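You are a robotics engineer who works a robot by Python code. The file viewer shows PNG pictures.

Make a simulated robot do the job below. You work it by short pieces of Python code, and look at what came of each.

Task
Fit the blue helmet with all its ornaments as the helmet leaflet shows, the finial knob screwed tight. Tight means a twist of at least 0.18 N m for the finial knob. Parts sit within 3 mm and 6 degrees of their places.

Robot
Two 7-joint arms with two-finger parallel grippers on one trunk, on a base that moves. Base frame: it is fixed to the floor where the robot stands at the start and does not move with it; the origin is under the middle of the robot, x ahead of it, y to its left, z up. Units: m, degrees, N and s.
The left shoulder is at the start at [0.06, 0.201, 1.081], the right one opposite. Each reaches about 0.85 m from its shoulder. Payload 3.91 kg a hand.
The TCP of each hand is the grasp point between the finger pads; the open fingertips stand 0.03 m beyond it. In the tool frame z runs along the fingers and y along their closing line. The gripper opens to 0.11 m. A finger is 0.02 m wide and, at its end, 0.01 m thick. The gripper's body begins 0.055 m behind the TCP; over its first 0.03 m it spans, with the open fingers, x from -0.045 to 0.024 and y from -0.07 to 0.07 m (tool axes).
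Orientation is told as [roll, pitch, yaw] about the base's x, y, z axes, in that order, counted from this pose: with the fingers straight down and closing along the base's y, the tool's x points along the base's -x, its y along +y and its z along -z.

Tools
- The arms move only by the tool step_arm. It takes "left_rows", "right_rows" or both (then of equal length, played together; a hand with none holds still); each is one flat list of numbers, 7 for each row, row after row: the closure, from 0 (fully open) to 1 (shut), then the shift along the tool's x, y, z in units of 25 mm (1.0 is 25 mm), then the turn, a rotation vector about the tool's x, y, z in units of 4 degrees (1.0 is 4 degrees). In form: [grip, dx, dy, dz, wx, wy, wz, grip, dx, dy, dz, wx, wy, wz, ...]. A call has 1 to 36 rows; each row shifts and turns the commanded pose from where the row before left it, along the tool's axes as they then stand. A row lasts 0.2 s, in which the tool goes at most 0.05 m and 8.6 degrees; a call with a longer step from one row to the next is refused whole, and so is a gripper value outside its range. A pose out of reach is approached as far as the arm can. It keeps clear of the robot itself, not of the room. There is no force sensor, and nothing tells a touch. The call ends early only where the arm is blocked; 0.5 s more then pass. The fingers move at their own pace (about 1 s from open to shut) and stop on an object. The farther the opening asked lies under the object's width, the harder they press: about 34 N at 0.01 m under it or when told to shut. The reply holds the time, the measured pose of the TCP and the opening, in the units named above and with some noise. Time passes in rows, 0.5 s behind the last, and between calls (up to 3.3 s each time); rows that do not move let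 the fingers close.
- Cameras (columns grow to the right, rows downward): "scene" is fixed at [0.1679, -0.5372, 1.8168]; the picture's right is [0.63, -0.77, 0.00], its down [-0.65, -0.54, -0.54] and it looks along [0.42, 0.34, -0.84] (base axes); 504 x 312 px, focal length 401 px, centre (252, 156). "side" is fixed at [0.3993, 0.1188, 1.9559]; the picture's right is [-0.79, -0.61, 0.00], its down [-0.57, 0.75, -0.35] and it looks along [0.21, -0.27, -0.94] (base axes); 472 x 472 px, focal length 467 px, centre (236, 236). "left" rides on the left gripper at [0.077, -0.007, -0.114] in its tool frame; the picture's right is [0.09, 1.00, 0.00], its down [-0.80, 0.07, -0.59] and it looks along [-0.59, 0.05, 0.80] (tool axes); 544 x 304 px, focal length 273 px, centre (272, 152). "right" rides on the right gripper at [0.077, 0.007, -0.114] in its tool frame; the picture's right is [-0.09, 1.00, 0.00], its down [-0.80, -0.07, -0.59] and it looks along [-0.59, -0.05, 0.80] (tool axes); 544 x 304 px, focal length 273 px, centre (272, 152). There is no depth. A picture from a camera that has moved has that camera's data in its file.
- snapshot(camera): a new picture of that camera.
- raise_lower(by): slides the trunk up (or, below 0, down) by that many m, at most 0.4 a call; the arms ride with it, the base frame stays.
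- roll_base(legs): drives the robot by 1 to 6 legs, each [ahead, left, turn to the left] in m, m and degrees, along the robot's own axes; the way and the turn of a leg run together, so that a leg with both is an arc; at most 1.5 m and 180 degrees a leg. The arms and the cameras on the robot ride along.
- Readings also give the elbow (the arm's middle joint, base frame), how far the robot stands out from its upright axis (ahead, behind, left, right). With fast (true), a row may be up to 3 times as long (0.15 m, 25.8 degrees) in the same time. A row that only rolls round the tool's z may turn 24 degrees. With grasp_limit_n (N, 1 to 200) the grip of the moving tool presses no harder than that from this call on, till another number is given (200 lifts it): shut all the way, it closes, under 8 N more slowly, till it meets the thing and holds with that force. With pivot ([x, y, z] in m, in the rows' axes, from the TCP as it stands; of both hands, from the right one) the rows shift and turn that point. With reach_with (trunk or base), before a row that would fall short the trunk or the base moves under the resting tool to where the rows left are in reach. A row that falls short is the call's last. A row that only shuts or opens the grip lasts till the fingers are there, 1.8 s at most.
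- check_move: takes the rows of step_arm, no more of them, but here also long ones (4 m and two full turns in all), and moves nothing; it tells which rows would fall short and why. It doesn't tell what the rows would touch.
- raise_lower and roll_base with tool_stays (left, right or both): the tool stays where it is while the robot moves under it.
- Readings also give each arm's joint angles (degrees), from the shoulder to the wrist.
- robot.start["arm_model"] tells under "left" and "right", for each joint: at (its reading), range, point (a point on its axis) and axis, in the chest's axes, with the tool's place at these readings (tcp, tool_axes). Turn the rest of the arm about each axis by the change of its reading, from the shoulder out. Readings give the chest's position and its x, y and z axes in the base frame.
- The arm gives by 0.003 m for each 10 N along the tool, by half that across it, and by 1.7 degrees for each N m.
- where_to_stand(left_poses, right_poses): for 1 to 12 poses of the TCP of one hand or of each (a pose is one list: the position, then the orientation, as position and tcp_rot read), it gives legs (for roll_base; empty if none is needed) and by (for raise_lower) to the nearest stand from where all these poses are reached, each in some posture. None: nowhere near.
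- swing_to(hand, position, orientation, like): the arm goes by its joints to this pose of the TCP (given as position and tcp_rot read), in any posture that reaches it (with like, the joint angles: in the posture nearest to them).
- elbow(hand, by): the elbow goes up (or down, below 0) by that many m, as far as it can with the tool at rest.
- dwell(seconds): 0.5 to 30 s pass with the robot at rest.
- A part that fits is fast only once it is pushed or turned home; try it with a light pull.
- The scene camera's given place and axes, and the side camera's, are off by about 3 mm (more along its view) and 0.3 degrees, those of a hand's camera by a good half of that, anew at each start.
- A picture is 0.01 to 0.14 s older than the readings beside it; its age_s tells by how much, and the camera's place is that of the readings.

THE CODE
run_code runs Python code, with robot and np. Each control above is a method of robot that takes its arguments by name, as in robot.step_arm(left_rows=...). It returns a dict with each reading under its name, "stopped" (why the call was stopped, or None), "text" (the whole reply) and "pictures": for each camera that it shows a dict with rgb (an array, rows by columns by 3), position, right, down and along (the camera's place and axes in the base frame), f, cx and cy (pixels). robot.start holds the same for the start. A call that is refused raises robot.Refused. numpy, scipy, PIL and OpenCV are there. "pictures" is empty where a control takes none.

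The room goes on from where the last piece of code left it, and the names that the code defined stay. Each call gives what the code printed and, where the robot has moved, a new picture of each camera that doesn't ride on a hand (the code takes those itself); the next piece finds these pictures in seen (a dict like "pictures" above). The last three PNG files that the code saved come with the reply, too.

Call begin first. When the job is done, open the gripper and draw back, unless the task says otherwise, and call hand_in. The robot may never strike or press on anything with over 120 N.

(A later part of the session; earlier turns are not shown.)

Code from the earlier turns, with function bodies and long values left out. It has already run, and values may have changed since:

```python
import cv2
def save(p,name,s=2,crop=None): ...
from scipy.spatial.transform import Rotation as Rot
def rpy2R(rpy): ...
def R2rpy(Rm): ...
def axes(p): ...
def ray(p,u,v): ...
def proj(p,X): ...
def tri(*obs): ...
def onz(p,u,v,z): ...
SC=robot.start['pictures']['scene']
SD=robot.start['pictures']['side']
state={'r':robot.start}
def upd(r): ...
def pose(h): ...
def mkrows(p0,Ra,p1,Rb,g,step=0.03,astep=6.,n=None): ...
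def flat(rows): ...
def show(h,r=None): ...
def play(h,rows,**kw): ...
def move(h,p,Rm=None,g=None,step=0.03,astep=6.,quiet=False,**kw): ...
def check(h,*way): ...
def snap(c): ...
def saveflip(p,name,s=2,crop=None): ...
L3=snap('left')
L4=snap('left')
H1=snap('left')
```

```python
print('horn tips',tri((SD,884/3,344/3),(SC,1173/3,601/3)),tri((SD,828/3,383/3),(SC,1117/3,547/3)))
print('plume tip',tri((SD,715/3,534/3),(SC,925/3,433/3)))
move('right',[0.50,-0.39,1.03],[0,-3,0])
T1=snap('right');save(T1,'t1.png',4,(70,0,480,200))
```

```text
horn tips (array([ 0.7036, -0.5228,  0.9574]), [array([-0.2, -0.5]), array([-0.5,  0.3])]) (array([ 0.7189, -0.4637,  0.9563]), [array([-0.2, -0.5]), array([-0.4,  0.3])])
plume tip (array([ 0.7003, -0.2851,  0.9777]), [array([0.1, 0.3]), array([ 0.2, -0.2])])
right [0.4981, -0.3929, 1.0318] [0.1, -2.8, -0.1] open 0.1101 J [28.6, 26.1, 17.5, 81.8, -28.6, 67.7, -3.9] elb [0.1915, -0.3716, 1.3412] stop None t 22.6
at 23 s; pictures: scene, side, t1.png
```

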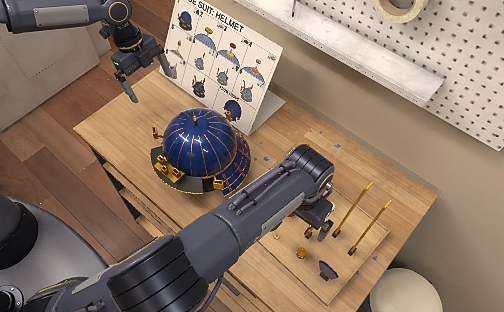

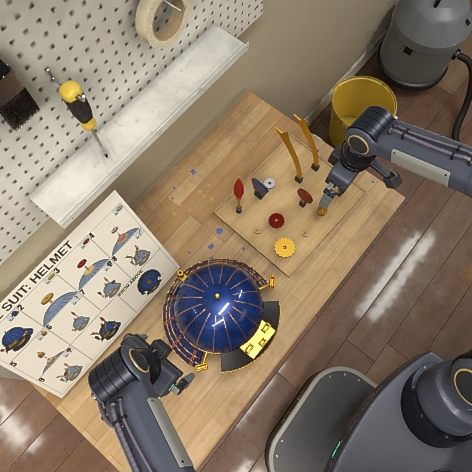

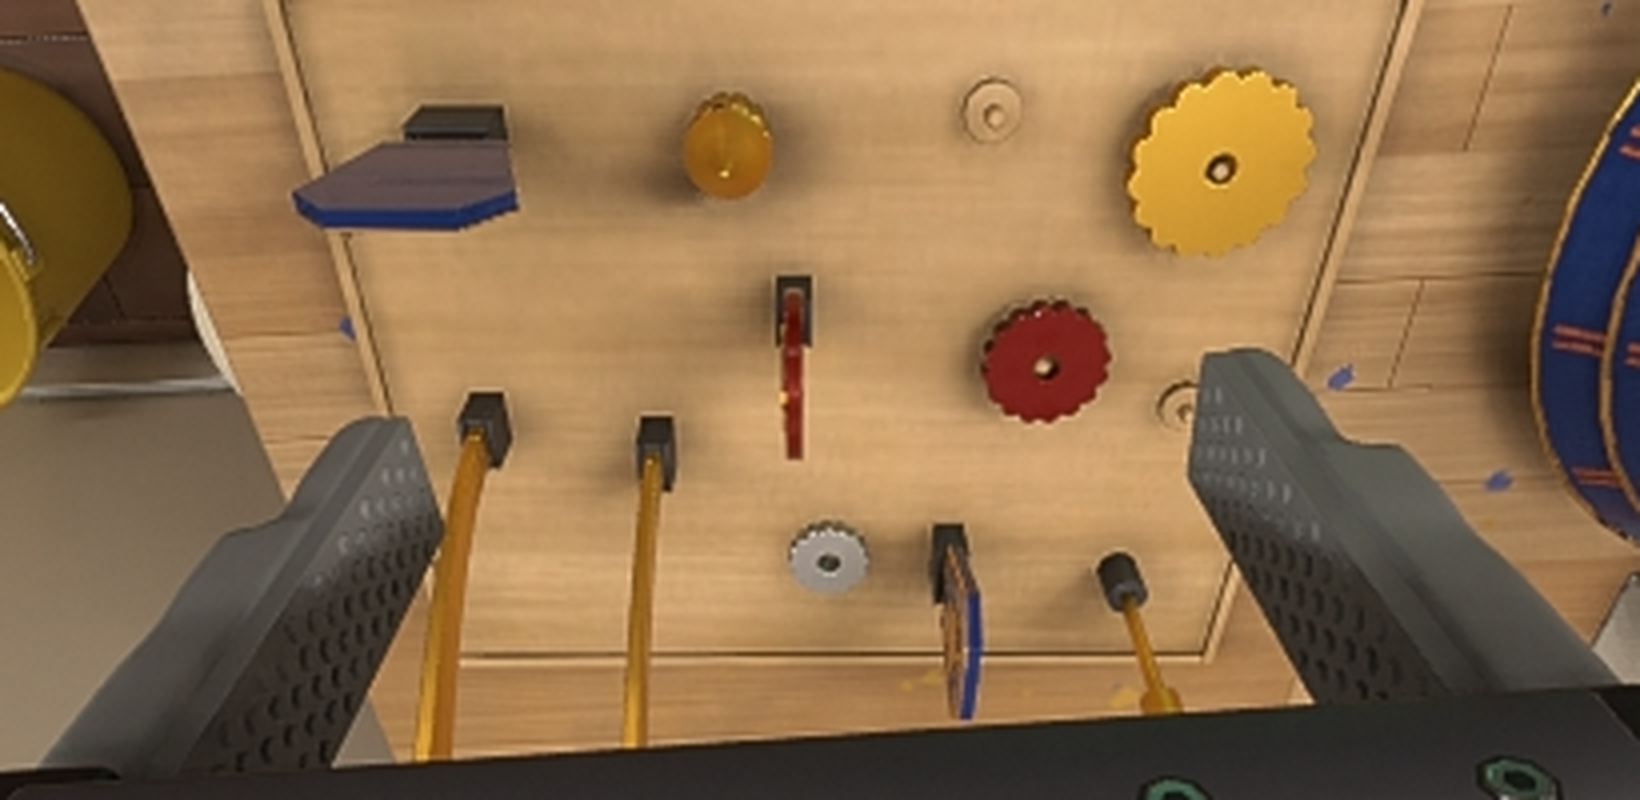

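```python
import pickle
def snap(c):
    p=dict(robot.snapshot(camera=c)['pictures'][c]); p['cam']=c
    if c in('left','right'): p['tp'],p['tR']=pose(c)
    return p
def settle(): return upd(robot.dwell(seconds=0.5))
settle();VR=[snap('right')]
for p,o in [([0.53,-0.45,1.03],[0,-3,45]),([0.58,-0.47,1.03],[0,0,90])]:
    move('right',p,o);settle();VR.append(snap('right'))
save(VR[1],'t2.png',4,(70,0,480,200));save(VR[2],'t3.png',4,(70,0,480,200))
```

```text
right [0.5296, -0.4482, 1.0298] [-0.2, -2.9, 45.1] open 0.1101 J [36.3, 35.5, 26.0, 65.6, -32.6, 76.2, -54.7] elb [0.2159, -0.406, 1.3003] stop None t 25.2
right [0.5801, -0.4692, 1.0313] [-0.3, -0.5, 89.9] open 0.1101 J [32.3, 47.5, 29.6, 44.5, -40.6, 87.4, -101.9] elb [0.2676, -0.4043, 1.251] stop None t 27.7
at 28 s; pictures: scene, side, t2.png, t3.png
```

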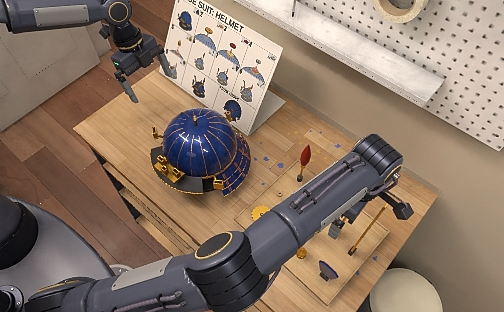

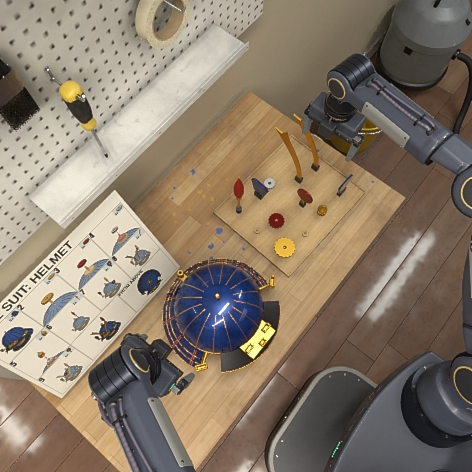

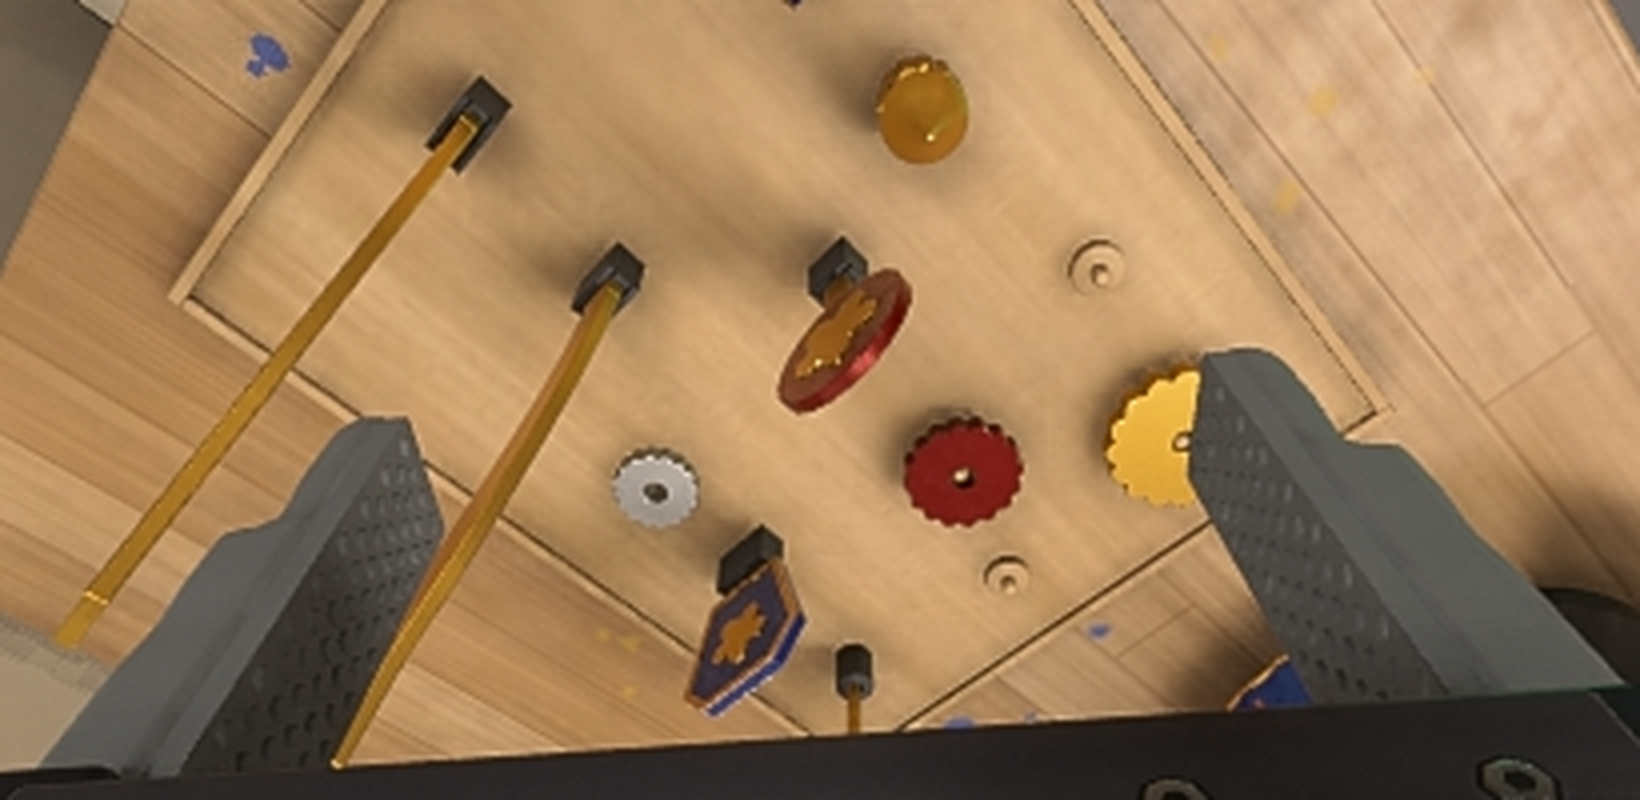

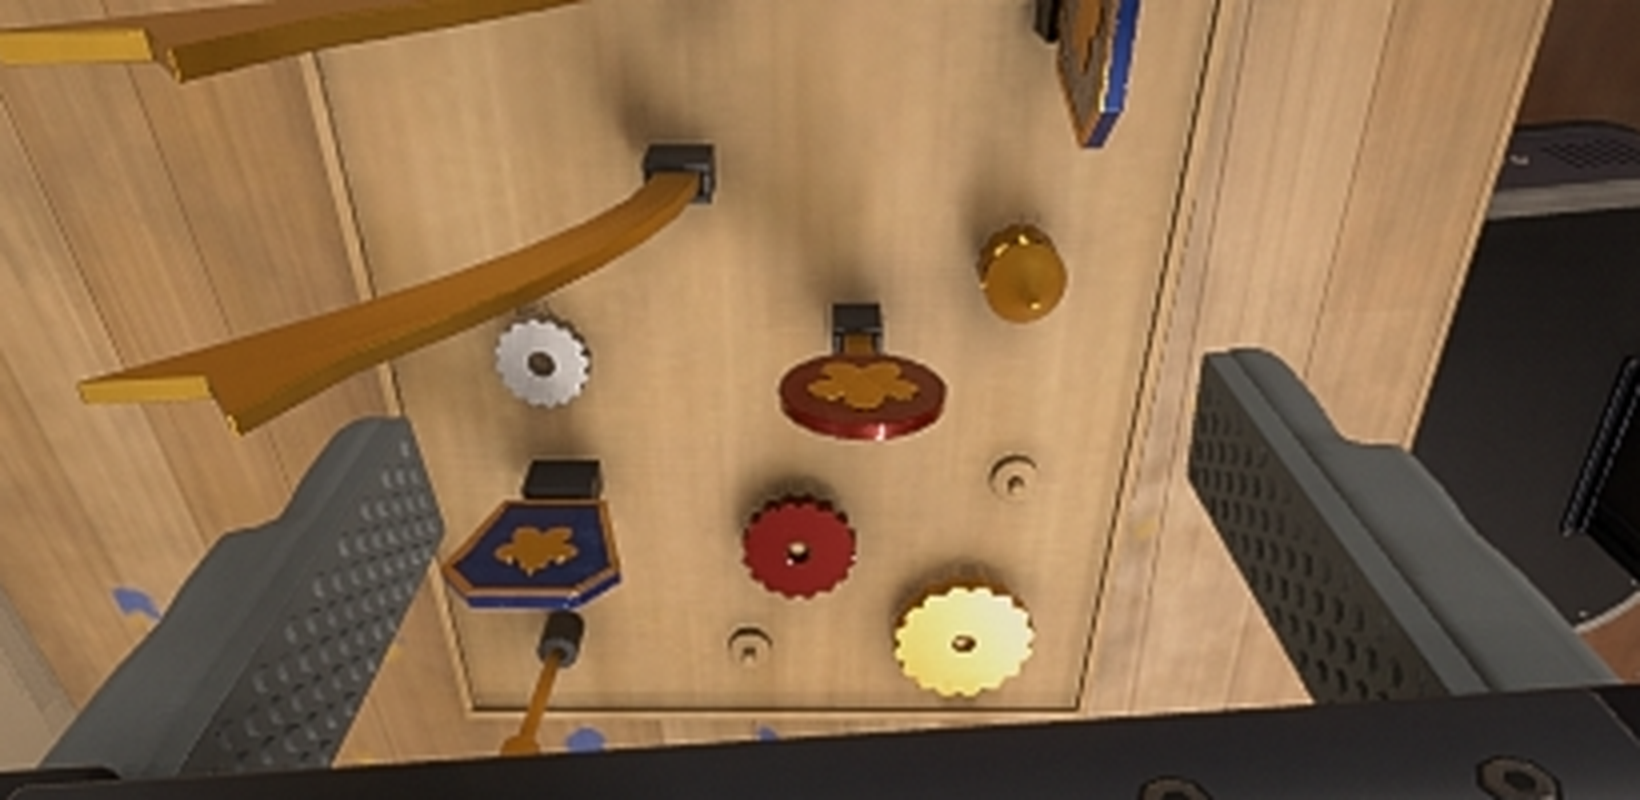

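```python
for p,o in [([0.52,-0.36,1.04],[0,0,20]),([0.54,-0.27,1.02],[0,0,-60])]:
    move('right',p,o);settle();VR.append(snap('right'))
for p,o in [([0.46,-0.33,0.98],[0,-20,0]),([0.46,-0.33,0.89],[0,-35,0])]:
    move('right',p,o);settle();VR.append(snap('right'))
save(VR[4],'t2.png',4,(70,0,480,200));save(VR[5],'t3.png',4,(70,0,480,200));save(VR[6],'t4.png',4,(70,0,480,200))
```

```text
right [0.5202, -0.3605, 1.0407] [-0.5, -0.3, 20.2] open 0.1101 J [24.5, 30.2, 20.3, 76.8, -31.5, 73.9, -18.6] elb [0.2136, -0.3676, 1.33] stop None t 30.9
right [0.5394, -0.2698, 1.0192] [-0.3, 0.2, -60.3] open 0.1101 J [6.7, 34.3, 7.6, 78.6, -26.1, 69.5, 69.6] elb [0.2489, -0.3209, 1.3374] stop None t 34.6
right [0.4593, -0.3305, 0.9788] [-0.2, -20.5, 0.1] open 0.1101 J [27.9, 16.6, 14.7, 112.5, -35.7, 30.3, 9.4] elb [0.1468, -0.3534, 1.369] stop None t 37.7
right [0.4612, -0.3282, 0.8926] [0.0, -34.5, 0.0] open 0.1101 J [-4.6, 32.4, -34.6, 123.1, -50.0, -17.3, 28.0] elb [0.2393, -0.2884, 1.359] stop None t 39.6
at 40 s; pictures: scene, side, t2.png, t3.png, t4.png
```

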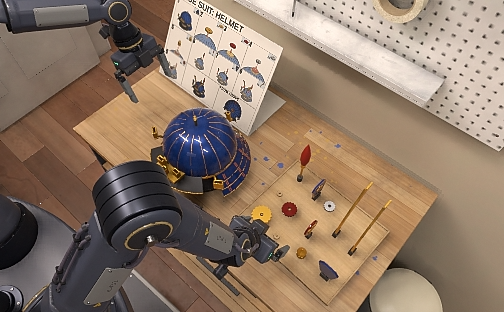

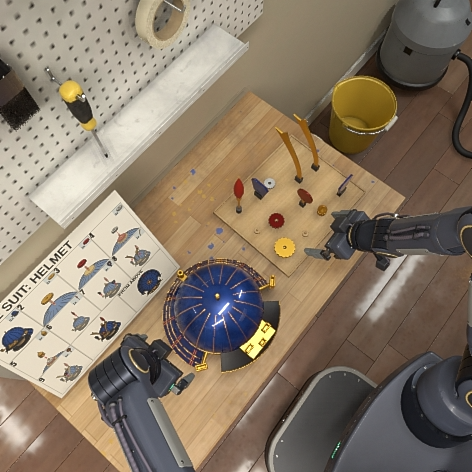

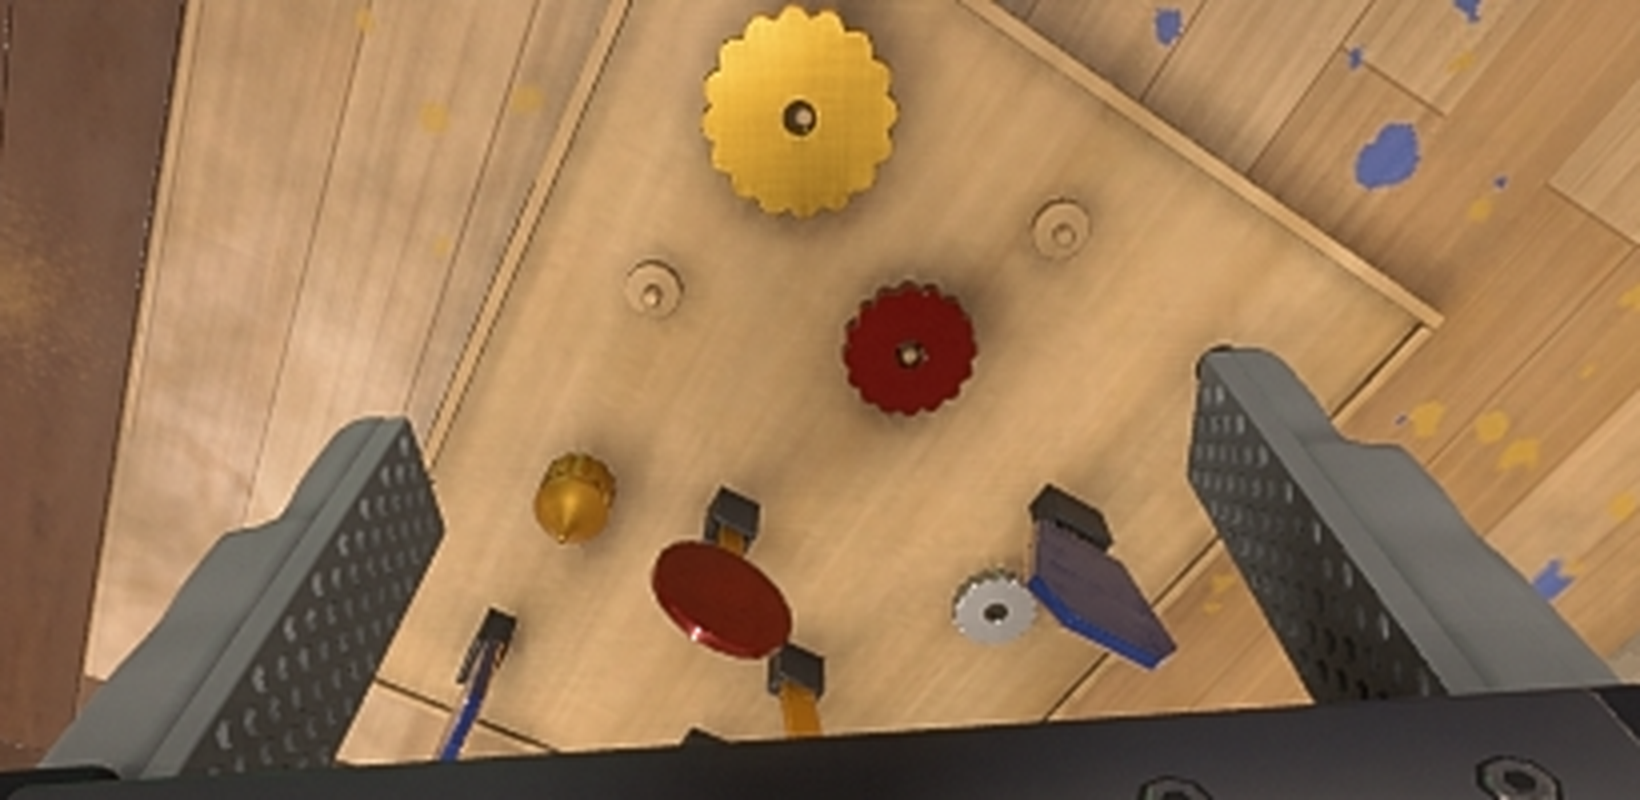

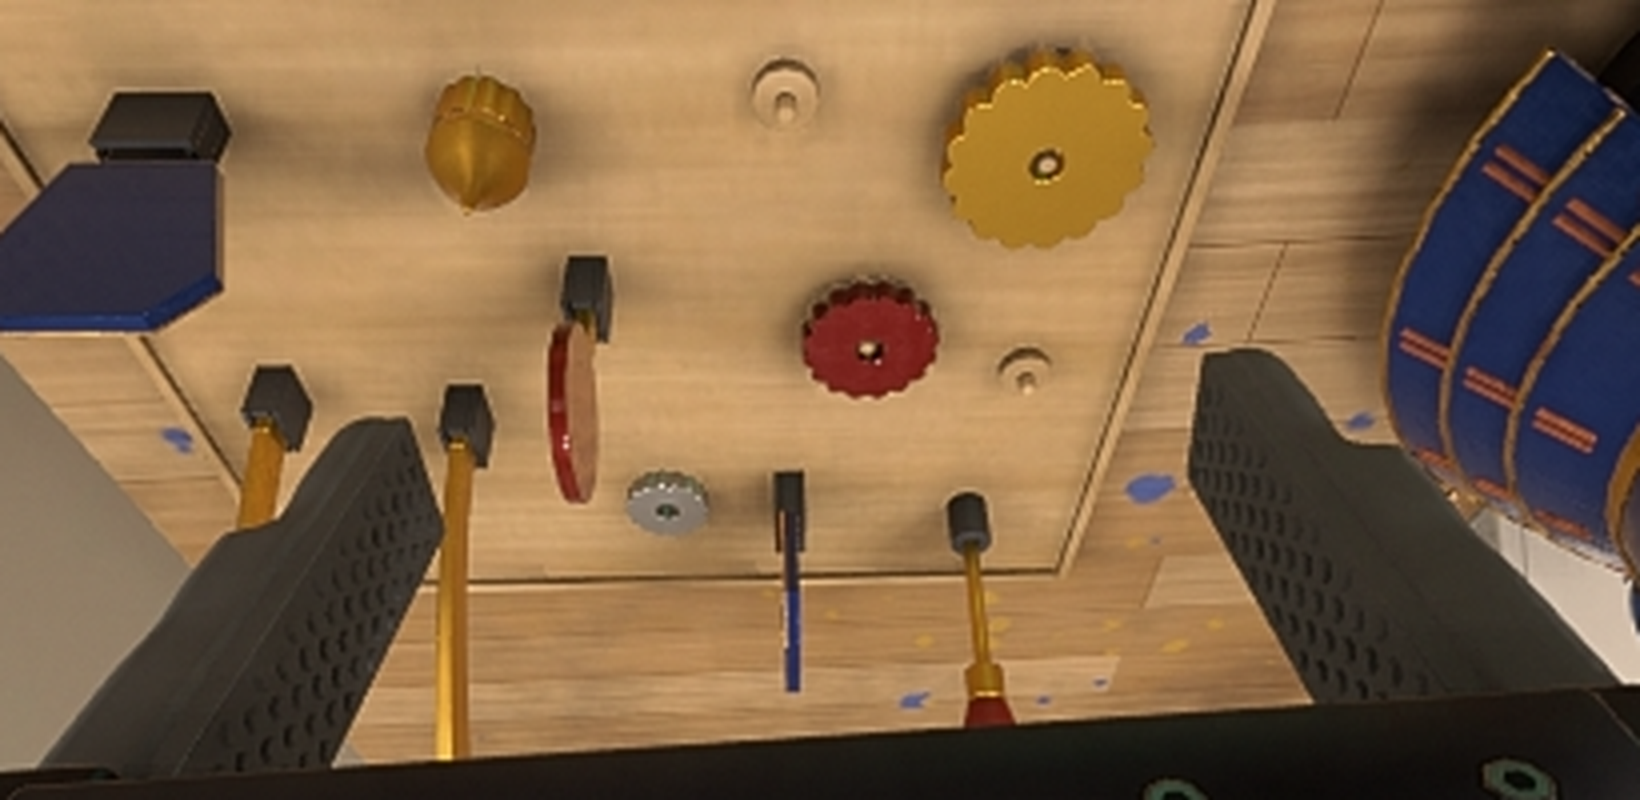

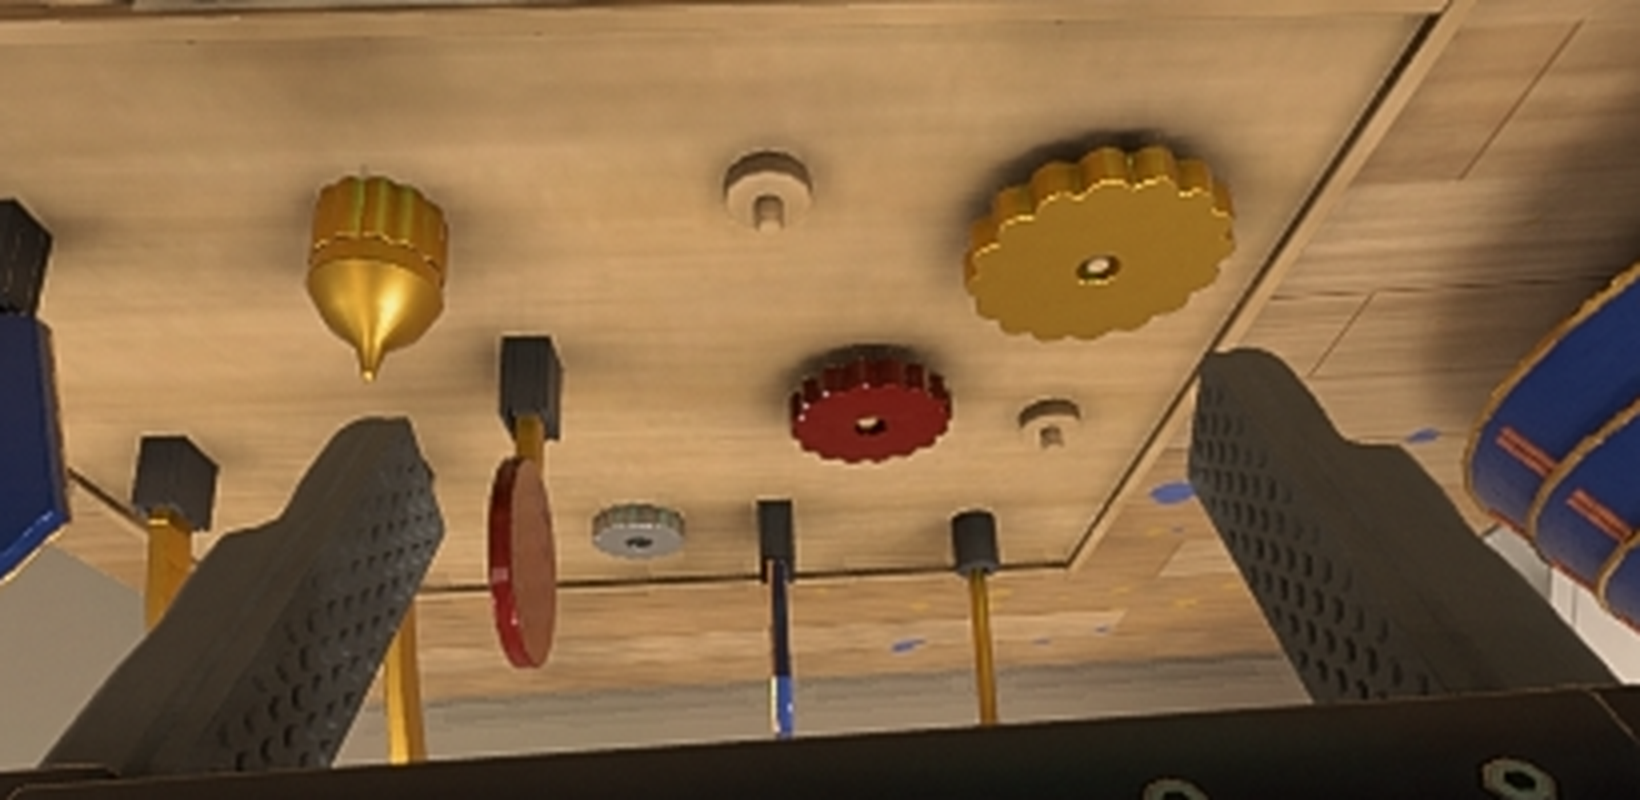

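```python
from scipy.optimize import least_squares
def c4(u,v): return (70+u/4,v/4)
obsR={'gold':{0:(1221,169),2:(963,643),4:(799,118),5:(1046,165),6:(1098,268)},
'red':{0:(1046,368),1:(963,477),2:(797,553),4:(910,356),5:(869,351),6:(870,425)},
'white':{0:(828,563),1:(656,492),2:(542,363),4:(995,612),5:(667,512),6:(638,542)},
'knobtip':{0:(725,174),1:(931,138),2:(1035,305),4:(565,540),5:(467,213),6:(368,377)},
'pegA':{0:(995,117),1:(1101,275),2:(1017,487),4:(652,298),5:(785,115),6:(769,226)},
'pegB':{1:(1009,581),2:(749,656),4:(1064,236),5:(1027,388),6:(1050,442)},
'b1':{4:(1387,156),5:(1150,488),6:(1172,492),2:(585,741)},
'b2':{4:(1552,580),5:(914,700),6:(907,646),2:(133,601)},
'b3':{4:(1168,25),5:(1359,420),6:(1422,435),0:(1497,480)},
'b4':{0:(1341,377),1:(1099,630),5:(1197,333)},
}
OBS_R={k:[(VR[i],*c4(*uv)) for i,uv in d.items()] for k,d in obsR.items()}
def corr(p,x):
    A=axes(p);q=dict(p);q['position']=np.array(p['position'])+A@x[:3]
    B=A@Rot.from_rotvec(x[3:6]).as_matrix();q['right'],q['down'],q['along']=B.T;return q
def BA(OBS,prior=True,k1=False):
    keys=list(OBS);X0=np.array([tri(*OBS[k])[0] for k in keys])
    def res(x):
        out=[]
        for j,k in enumerate(keys):
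            for p,u,v in OBS[k]:
                uv=proj(corr(p,x),x[7+3*j:10+3*j]);d=(uv-[272,152])/p['f']
                uv=uv+x[6]*d*(d@d)*p['f']
                out+=list((uv-[u,v])/0.3)
        out+=list(x[:3]/0.002)+list(x[3:6]/np.radians(0.2))+[x[6]/(0.1 if k1 else 1e-6)]
        return np.array(out)
    s=least_squares(res,np.r_[np.zeros(7),X0.ravel()],x_scale=1e-3)
    C=np.linalg.inv(s.jac.T@s.jac);sd=np.sqrt(np.diag(C))
    print('rms0',np.sqrt(np.mean(res(np.r_[np.zeros(7),X0.ravel()])[:-7]**2))*.3,'rms',np.sqrt(np.mean(s.fun[:-7]**2))*.3)
    print('t mm',s.x[:3]*1e3,sd[:3]*1e3,'r deg',np.degrees(s.x[3:6]),np.degrees(sd[3:6]),'k1',s.x[6],sd[6])
    P={k:s.x[7+3*j:10+3*j] for j,k in enumerate(keys)}
    return s.x[:6],P,s
xR,P,s=BA(OBS_R)
for k in P: print(k,P[k])
_=BA(OBS_R,k1=True)
for p in VR: print(p['tR'].T@(p['position']-p['tp']), (p['tR'].T@axes(p))[:,2],(p['tR'].T@axes(p))[:,0])
```

```text
rms0 4.069932744147972 rms 3.685655716305068
t mm [ -1.523  -22.1511  -6.0734] [0.4636 0.8043 0.8145] r deg [-1.7736  0.1778 -0.1063] [0.0869 0.0743 0.0916] k1 -4.537058329151578e-09 9.999999861926677e-07
gold [ 0.5306 -0.2639  0.7825]
red [ 0.5964 -0.3159  0.7826]
white [ 0.6819 -0.4015  0.7779]
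knobtip [ 0.5109 -0.4201  0.8059]
pegA [ 0.5098 -0.3358  0.7791]
pegB [ 0.6233 -0.261   0.7794]
b1 [ 0.7104 -0.1992  0.7624]
b2 [ 0.8914 -0.3001  0.7643]
b3 [ 0.6012 -0.1793  0.8176]
b4 [ 0.6199 -0.1996  0.7637]
rms0 4.069932744147972 rms 3.1431582903996915
t mm [ 8.9106 -0.0406 17.493 ] [0.4838 0.7871 0.7758] r deg [-0.6603 -1.4831  1.94  ] [0.0928 0.085  0.0943] k1 -0.3284479054411806 0.0007035649626429972
[ 0.0769  0.0064 -0.1146] [-0.5933 -0.0518  0.8033] [-0.0882  0.9961 -0.0009]
[ 0.0779  0.0059 -0.1144] [-0.5949 -0.0512  0.8022] [-0.0863  0.9963 -0.0004]
[ 0.0786  0.0057 -0.115 ] [-0.5913 -0.0513  0.8048] [-0.0856  0.9963  0.0006]
[ 0.0786  0.0057 -0.1142] [-0.5924 -0.0531  0.8039] [-0.0879  0.9961  0.0011]
[ 0.0757  0.0055 -0.1134] [-0.5932 -0.0531  0.8033] [-0.0908  0.9959 -0.0012]
[ 0.0778  0.0065 -0.1152] [-0.5914 -0.0529  0.8047] [-0.0855  0.9963  0.0027]
[ 0.0775  0.0082 -0.1157] [-0.5919 -0.0512  0.8044] [-0.0881  0.9961 -0.0014]
at 40 s; pictures: none, as the robot has not moved
```

```python
for k in OBS_R: print(k,tri(*OBS_R[k]))
del OBS_R['b3']
xR,P,s=BA(OBS_R)
for k in P: print(k,P[k])
_=BA(OBS_R,k1=True)
def nomcam(p):
    sg=1 if p['cam']=='right' else -1
    q=dict(p);q['position']=p['tp']+p['tR']@[0.0772,0.0068*sg,-0.1143]
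    A=axes(dict(right=[-0.0875*sg,0.9962,0],down=[-0.8015,-0.070*sg,-0.594],along=[-0.592,-0.052*sg,0.8043]))
    q['right'],q['down'],q['along']=(p['tR']@A).T;return q
_=BA({k:[(nomcam(p),u,v) for p,u,v in o] for k,o in OBS_R.items()})
```

```text
gold (array([ 0.5349, -0.2675,  0.799 ]), [array([ 0.2, -0. ]), array([0.9, 0.1]), array([ 1.1, -0.2]), array([-0. ,  0.8]), array([-1.2, -0.8])])
red (array([ 0.5975, -0.3178,  0.7991]), [array([0.1, 0.1]), array([-0.1,  0. ]), array([ 1.1, -0.3]), array([ 1. , -0.2]), array([0.1, 0.6]), array([-0.7, -0.3])])
white (array([ 0.6783, -0.3996,  0.7936]), [array([0.1, 0. ]), array([-0.3, -0.4]), array([0.9, 0.2]), array([0.7, 0.3]), array([0.1, 0.3]), array([-0.3, -0.3])])
knobtip (array([ 0.5155, -0.4173,  0.8235]), [array([-0.1,  0.6]), array([-0.4, -0.4]), array([0.7, 0.3]), array([0., 0.]), array([0.6, 0.4]), array([ 0. , -0.7])])
pegA (array([ 0.5148, -0.3366,  0.7959]), [array([0. , 0.4]), array([0.1, 0.1]), array([0.7, 0.3]), array([0.7, 0.1]), array([0. , 0.5]), array([-1.2, -1.3])])
pegB (array([ 0.623 , -0.2653,  0.7951]), [array([-0. ,  0.8]), array([0.8, 0.1]), array([0.7, 0.1]), array([-0.4, -0.1]), array([-0.7, -0.7])])
b1 (array([ 0.7077, -0.2059,  0.7764]), [array([1.3, 0.6]), array([-0.6,  0.3]), array([ 0.1, -0.8]), array([0.8, 0.2])])
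b2 (array([ 0.8798, -0.3027,  0.7765]), [array([1.1, 0.5]), array([-0. ,  0.3]), array([-0.5, -0.6]), array([1. , 0.1])])
b3 (array([ 0.6065, -0.1839,  0.8342]), [array([ 15.1, -20.6]), array([-10.6,   0.2]), array([-9.3, 20.6]), array([ -2.5, -17.7])])
b4 (array([ 0.6238, -0.2033,  0.7754]), [array([ 0.3, -0. ]), array([-0.1, -0.2]), array([-0. ,  0.2])])
rms0 0.5529593674405512 rms 0.3053937034136435
t mm [-3.7003 -0.4476  1.5621] [0.4611 0.8127 0.8037] r deg [-0.2062  0.7616 -0.5051] [0.0925 0.0791 0.0952] k1 -1.4651249500083738e-10 9.999999881976788e-07
gold [ 0.5337 -0.2688  0.8008]
red [ 0.5966 -0.3178  0.801 ]
white [ 0.678  -0.3978  0.7959]
knobtip [ 0.5166 -0.4177  0.8251]
pegA [ 0.5147 -0.3376  0.798 ]
pegB [ 0.621  -0.2653  0.7973]
b1 [ 0.7041 -0.2054  0.7788]
b2 [ 0.8762 -0.2989  0.7794]
b4 [ 0.6209 -0.2039  0.7784]
rms0 0.5529593674405512 rms 0.3059312027421951
t mm [-3.572  -0.5067  1.9159] [0.48   0.8147 0.8842] r deg [-0.2194  0.739  -0.4799] [0.0936 0.0826 0.0988] k1 -0.006173961344348996 0.006420206693156271
rms0 0.7705570332357893 rms 0.5129771828009769
t mm [3.4598 1.8405 0.7157] [0.4621 0.8155 0.8015] r deg [-0.0205 -0.4884  0.4704] [0.0938 0.0777 0.0941] k1 1.5803337857913124e-10 9.999999883825138e-07
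at 40 s; pictures: none, as the robot has not moved
```

```python
move('right',[0.48,-0.33,0.96],[0,-10,0]);settle()
a=snap('right');p0,Ra=pose('right');tot=np.zeros(3)
for d in [(0.02,0,0),(0,0.02,0),(0,0,-0.02),(-0.02,0,0),(0,-0.02,0),(0,0,0.02),(0.001,0,0),(0.001,0,0),(0,0.001,0),(0,0.001,0),(0,0,0),(-0.002,-0.002,0)]:
    d=np.array(d);tot+=d
    play('right',[[0,*(d/0.025),0,0,0]]);settle();b=snap('right');VR.append(b)
    print(tot*1e3,'tcp',(Ra.T@(b['tp']-p0)-tot)*1e3,Rot.from_matrix(Ra.T@b['tR']).as_rotvec(degrees=True),'cam',(Ra.T@(b['position']-a['position'])-tot)*1e3,Rot.from_matrix(axes(a).T@axes(b)).as_rotvec(degrees=True),state['r']['chest position'])
```

```text
right [0.4783, -0.3307, 0.9589] [0.0, -10.1, 0.2] open 0.1101 J [34.4, 26.9, 27.0, 102.1, -41.9, 46.5, 14.1] elb [0.1878, -0.3865, 1.336] stop None t 41.8
[20.  0.  0.] tcp [-1.077   1.4656 -0.9662] [-0.1  0.  -0. ] cam [-1.1291  0.5649 -0.144 ] [-0.0577 -0.0287 -0.0665] [0.0031, -0.0003, 1.0819]
[20. 20.  0.] tcp [-2.5032  1.2613 -1.7257] [-0.1  0.  -0. ] cam [-2.3935  0.2613 -1.1358] [-0.0006 -0.0431 -0.0296] [0.0031, -0.0002, 1.0819]
[ 20.  20. -20.] tcp [-3.1471  1.7718 -2.2358] [-0.1  0.  -0. ] cam [-2.1003  1.2749 -1.5097] [ 0.0258 -0.0319  0.0225] [0.0031, -0.0002, 1.0819]
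[  0.  20. -20.] tcp [-1.1279  2.2096 -1.6423] [-0.1  0.  -0. ] cam [-1.6901  0.8065  0.2877] [ 0.0605  0.0471 -0.0797] [0.0031, -0.0002, 1.0819]
[  0.   0. -20.] tcp [-2.1823  1.4063 -2.2654] [-0.1  0.  -0. ] cam [-0.502   1.0112 -0.8405] [-0.0149  0.0493 -0.0965] [0.0031, -0.0003, 1.0819]
[0. 0. 0.] tcp [-0.9941  1.1975 -1.5484] [-0.1  0.  -0. ] cam [-1.2774 -0.6045  0.2298] [-0.0479  0.0028 -0.1238] [0.0032, -0.0003, 1.0819]
[1. 0. 0.] tcp [-2.649   0.9944 -0.1097] [-0.1  0.  -0. ] cam [-1.9457 -0.9035  0.3734] [-0.0742 -0.0626 -0.1191] [0.0032, -0.0003, 1.0819]
[2. 0. 0.] tcp [-0.8439  2.1042 -0.3096] [-0.1  0.  -0. ] cam [-1.2518  0.5021  0.7798] [ 0.0492  0.0191 -0.0846] [0.0032, -0.0003, 1.0819]
[2. 1. 0.] tcp [-1.5512  0.701   0.8337] [-0.1  0.  -0. ] cam [-1.0478 -0.2976  1.3528] [ 0.0822  0.0918 -0.0844] [0.0032, -0.0002, 1.0819]
[2. 2. 0.] tcp [-0.9811 -0.0976  1.7472] [-0.1  0.  -0. ] cam [ 0.2105 -0.8937  2.1424] [ 0.0418 -0.0835 -0.0699] [0.0032, -0.0003, 1.0819]
[2. 2. 0.] tcp [-0.9988 -0.0976  1.6488] [-0.1  0.  -0. ] cam [ 0.1928 -0.8937  2.044 ] [ 0.0378 -0.0832 -0.0699] [0.0032, -0.0003, 1.0819]
[0. 0. 0.] tcp [-1.6166  1.2937  1.2053] [-0.1  0.  -0. ] cam [-0.6038  0.3969  1.7343] [-0.0265  0.0383 -0.1306] [0.0032, -0.0003, 1.0819]
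at 55 s; pictures: scene, side
```

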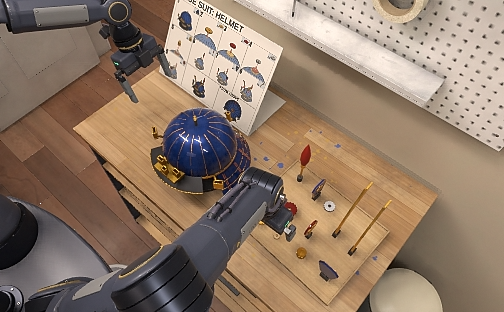

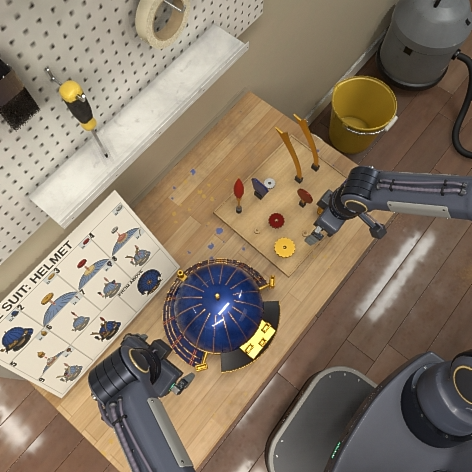

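```python
def gray(p): return cv2.cvtColor(np.asarray(p['rgb']).astype('uint8'),cv2.COLOR_RGB2GRAY)
mask=np.zeros((304,544),'uint8');mask[3:80,60:500]=255;mask[80:160,190:360]=255
g0=gray(a);pts=cv2.goodFeaturesToTrack(g0,150,0.02,5,mask=mask)
tots=np.cumsum([(0.02,0,0),(0,0.02,0),(0,0,-0.02),(-0.02,0,0),(0,-0.02,0),(0,0,0.02),(0.001,0,0),(0.001,0,0),(0,0.001,0),(0,0.001,0),(0,0,0),(-0.002,-0.002,0)],0)
for i in [5,6,7,8,9,10,11]:
    b=VR[7+i];q,st,er=cv2.calcOpticalFlowPyrLK(g0,gray(b),pts,None,winSize=(15,15))
    X=np.array([onz(a,u+.5,v+.5,0.795) for u,v in pts[:,0]])
    e=dict(a);e['position']=a['position']+Ra@tots[i]
    f=dict(a);f.update({k:b[k] for k in('position','right','down','along')})
    print(tots[i]*1e3,'flow',np.median(q[:,0]-pts[:,0],0),'by cmd',np.median(proj(e,X)-proj(a,X),0),'by cam reading',np.median(proj(f,X)-proj(a,X),0), VR[7+i]['position'])
print(state['r']['text'])
```

```text
[0. 0. 0.] flow [-0.1787 -1.3033] by cmd [0. 0.] by cam reading [ 0.5815 -1.1575] [ 0.3831 -0.3251  1.0591]
[1. 0. 0.] flow [ 0.1759 -0.43  ] by cmd [0.0145 0.9138] by cam reading [ 1.156  -1.0134] [ 0.3828 -0.3254  1.0589]
[2. 0. 0.] flow [-0.2433  0.8412] by cmd [0.0289 1.824 ] by cam reading [-0.3749  1.1773] [ 0.3812 -0.324   1.0582]
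[2. 1. 0.] flow [-0.3088  1.4075] by cmd [-0.7924  1.9049] by cam reading [-0.8733  1.7243] [ 0.3811 -0.3238  1.0576]
[2. 2. 0.] flow [-1.3708  2.2162] by cmd [-1.6094  1.9857] by cam reading [-0.2733  3.0508] [ 0.38   -0.3234  1.0566]
[2. 2. 0.] flow [-1.37    2.1629] by cmd [-1.6094  1.9857] by cam reading [-0.278   2.9807] [ 0.38   -0.3234  1.0567]
[0. 0. 0.] flow [-0.3457  0.0817] by cmd [0. 0.] by cam reading [-0.2949  0.126 ] [ 0.3827 -0.3241  1.0575]
clock: 54.7
left_position: [0.5609, 0.1388, 1.0384]
left_tcp_rot: [0.2, -14.9, -90.3]
left_opening: 0.1103
left_joint angles: [0.9, 39.8, 13.7, 73.1, -14.9, 69.2, -75.1]
left_elbow: [0.278, 0.2929, 1.3271]
right_position: [0.4796, -0.3295, 0.9582]
right_tcp_rot: [0.1, -10.2, 0.2]
right_opening: 0.1101
right_joint angles: [33.2, 26.6, 25.4, 102.2, -41.2, 45.9, 13.7]
right_elbow: [0.1872, -0.3812, 1.3354]
trunk travel left (down, up): [-0.525, 0.065]
robot x, y, heading: [0.0002, -0.0004, -0.1]
stands out: [0.631, 0.287, 0.367, 0.455]
chest position: [0.0032, -0.0003, 1.0819]
chest axes: [[1.0, 0.0, -0.0022], [0.0, 1.0, 0.0004], [0.0022, -0.0004, 1.0]]
at 55 s; pictures: none, as the robot has not moved
```

```python
VL=[]
move('left',[0.56,0.10,1.07],[0,-25,-90]);settle();VL.append(snap('left'))
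move('left',[0.56,0.06,1.05],[0,-40,-90]);settle();VL.append(snap('left'))
saveflip(VL[0],'h1.png',4,(70,0,480,200));saveflip(VL[1],'h2.png',4,(70,0,480,200))
move('left',[0.56,0.18,1.09],[0,-35,-90])
move('right',[0.44,-0.30,1.08],[0,-10,20])
move('right',[0.42,-0.08,1.05],[0,-10,10]);settle();HR=[snap('right')]
saveflip(HR[0],'h3.png',4,(70,0,480,200))
```

```text
left [0.5606, 0.1008, 1.0682] [0.1, -24.5, -89.6] open 0.1103 J [2.0, 39.2, 18.2, 71.6, -7.5, 69.6, -75.0] elb [0.2749, 0.2968, 1.3251] stop None t 55.7
left [0.5589, 0.0596, 1.0537] [-0.1, -40.4, -90.3] open 0.1103 J [9.0, 42.9, 25.5, 75.6, 3.5, 61.0, -82.1] elb [0.2867, 0.3212, 1.2972] stop None t 57.3
left [0.5608, 0.1796, 1.0889] [0.1, -35.0, -90.2] open 0.1103 J [16.8, 37.2, 23.6, 68.6, 0.9, 76.0, -88.1] elb [0.2568, 0.3502, 1.3154] stop None t 59.2
right [0.4401, -0.3012, 1.0808] [0.0, -9.9, 20.1] open 0.1101 J [36.7, 10.8, 35.4, 100.7, -25.3, 62.3, -13.8] elb [0.11, -0.3519, 1.3822] stop None t 60.7
right [0.419, -0.0793, 1.048] [0.0, -9.9, 10.1] open 0.1101 J [3.4, 24.9, 38.8, 108.2, -42.0, 61.2, 45.0] elb [0.2023, -0.316, 1.3661] stop None t 63.2
at 64 s; pictures: scene, side, h1.png, h2.png, h3.png
```

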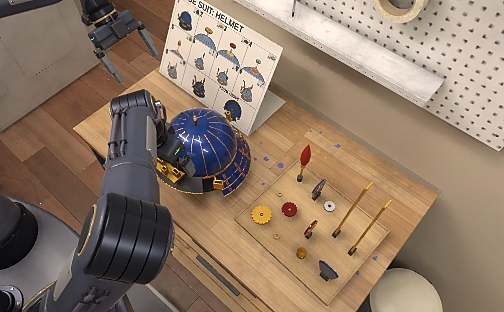

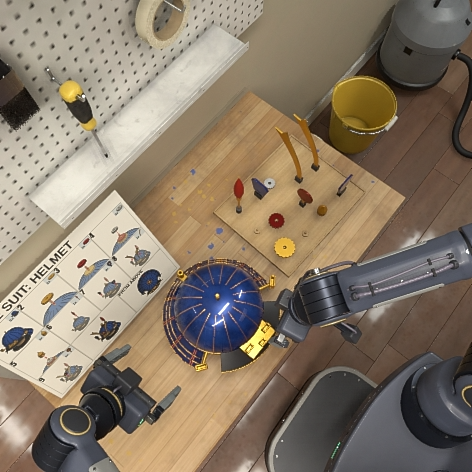

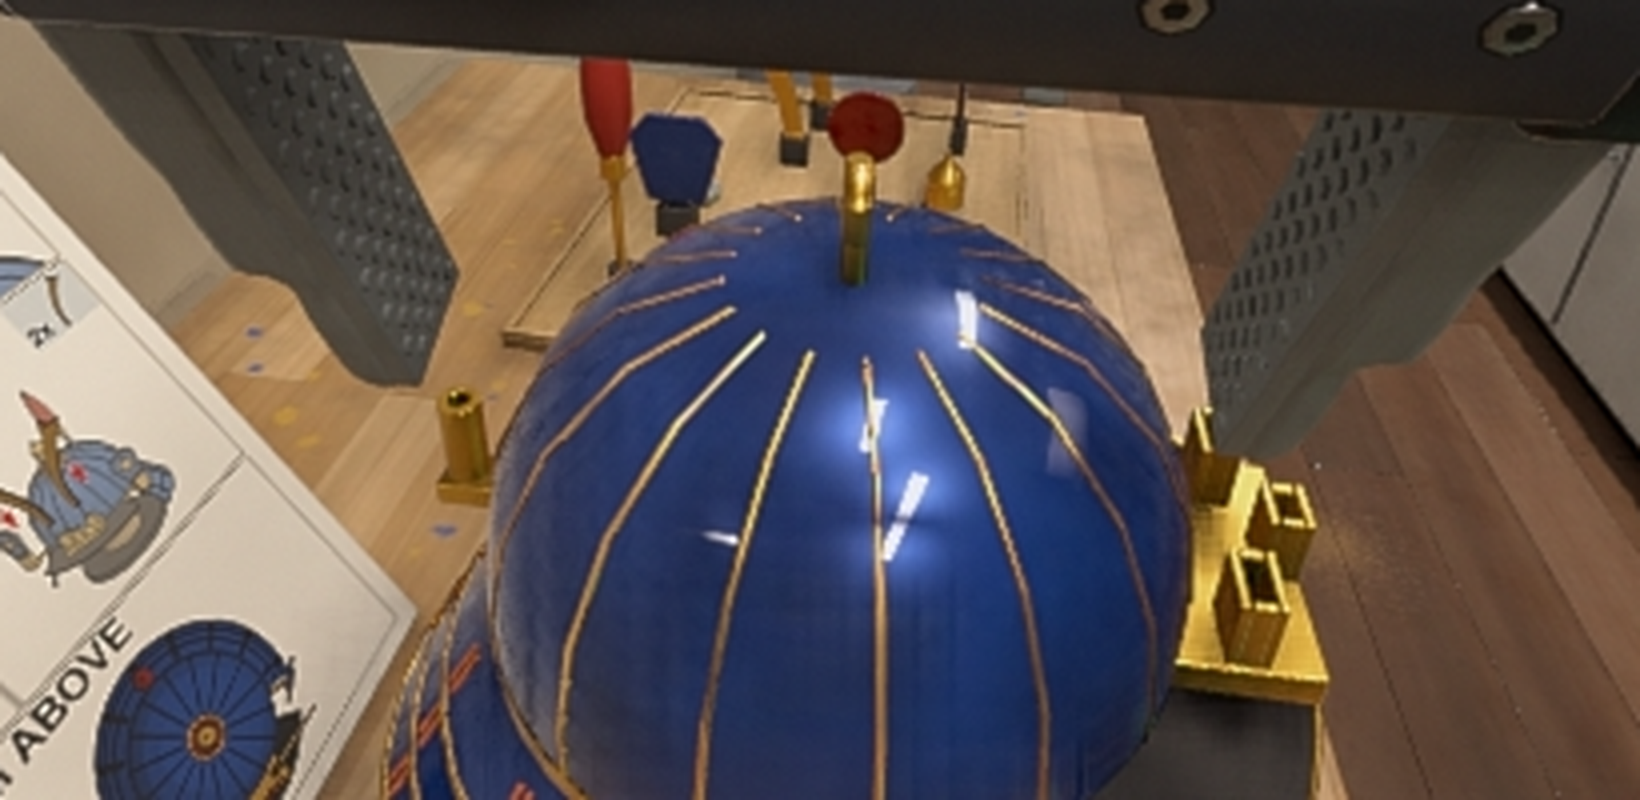

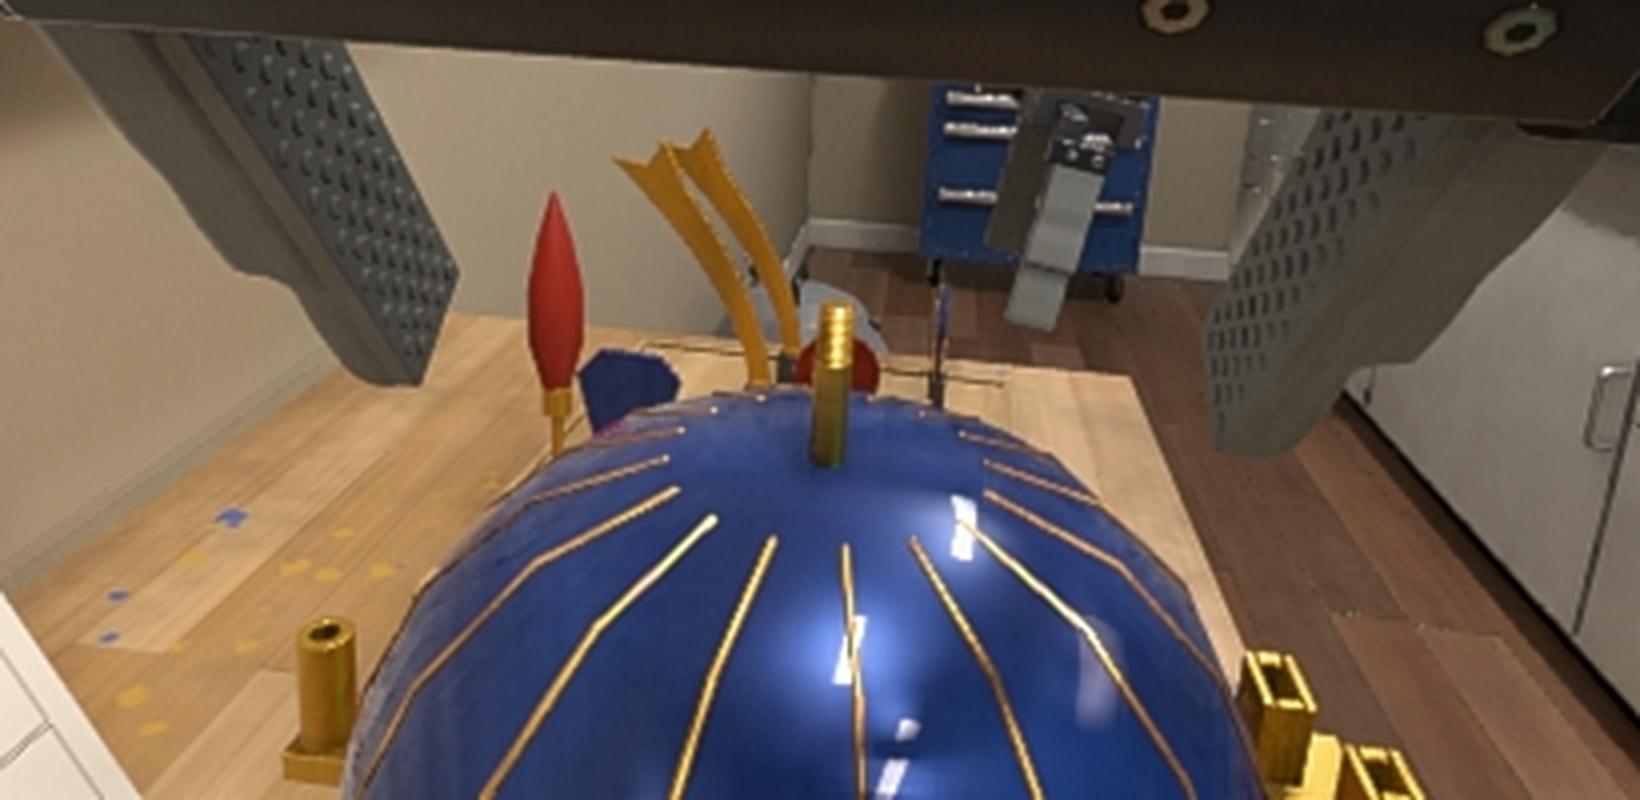

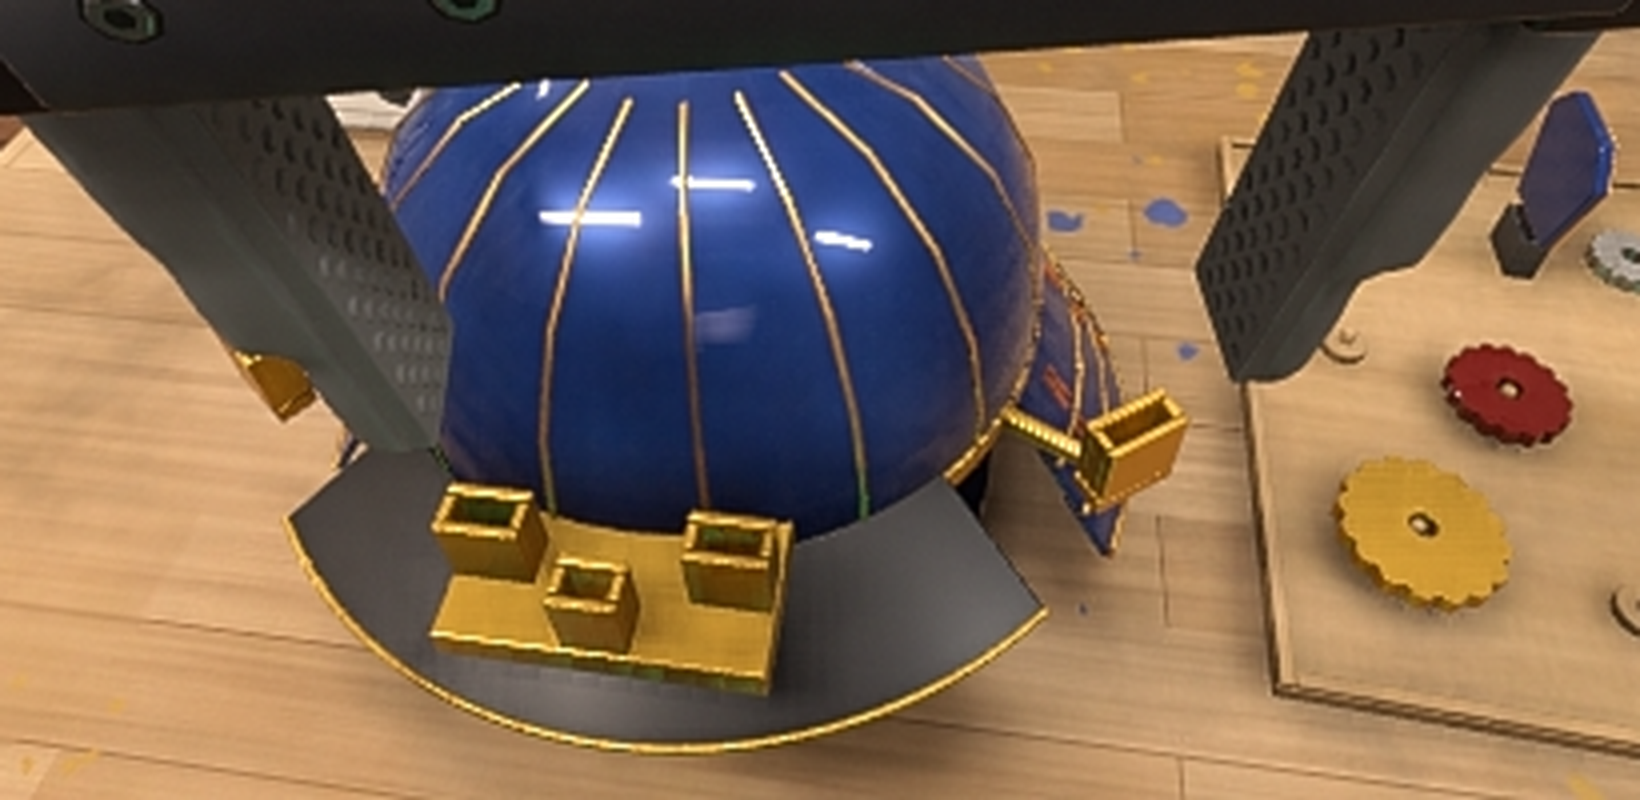

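```python
for p,o in [([0.46,-0.04,1.09],[0,-18,0]),([0.47,-0.04,1.05],[0,-38,0]),([0.52,-0.13,1.09],[0,-15,55]),([0.57,-0.14,1.07],[0,-22,85])]:
    move('right',p,o);settle();HR.append(snap('right'))
for i in (1,3,4): saveflip(HR[i],f'h{i}.png',4,(70,0,480,200))
```

```text
right [0.4604, -0.0393, 1.0904] [-0.2, -18.1, 0.0] open 0.1101 J [-6.3, 28.6, 36.9, 98.7, -49.3, 65.6, 60.8] elb [0.2219, -0.2863, 1.3682] stop None t 64.9
right [0.4707, -0.0406, 1.0509] [0.3, -37.9, -0.4] open 0.1101 J [-12.2, 26.9, 27.7, 115.2, -79.0, 48.0, 89.4] elb [0.2086, -0.2707, 1.3749] stop None t 66.5
right [0.5188, -0.1279, 1.087] [-0.1, -15.0, 55.2] open 0.1101 J [19.6, 33.8, 49.0, 86.6, -38.2, 68.8, -19.8] elb [0.2385, -0.3554, 1.3228] stop None t 69.5
right [0.5716, -0.1424, 1.0717] [0.0, -22.0, 85.2] open 0.1101 J [23.6, 48.0, 56.3, 69.8, -38.1, 78.3, -57.0] elb [0.2894, -0.3746, 1.2566] stop None t 71.8
at 72 s; pictures: scene, side, h1.png, h3.png, h4.png
```

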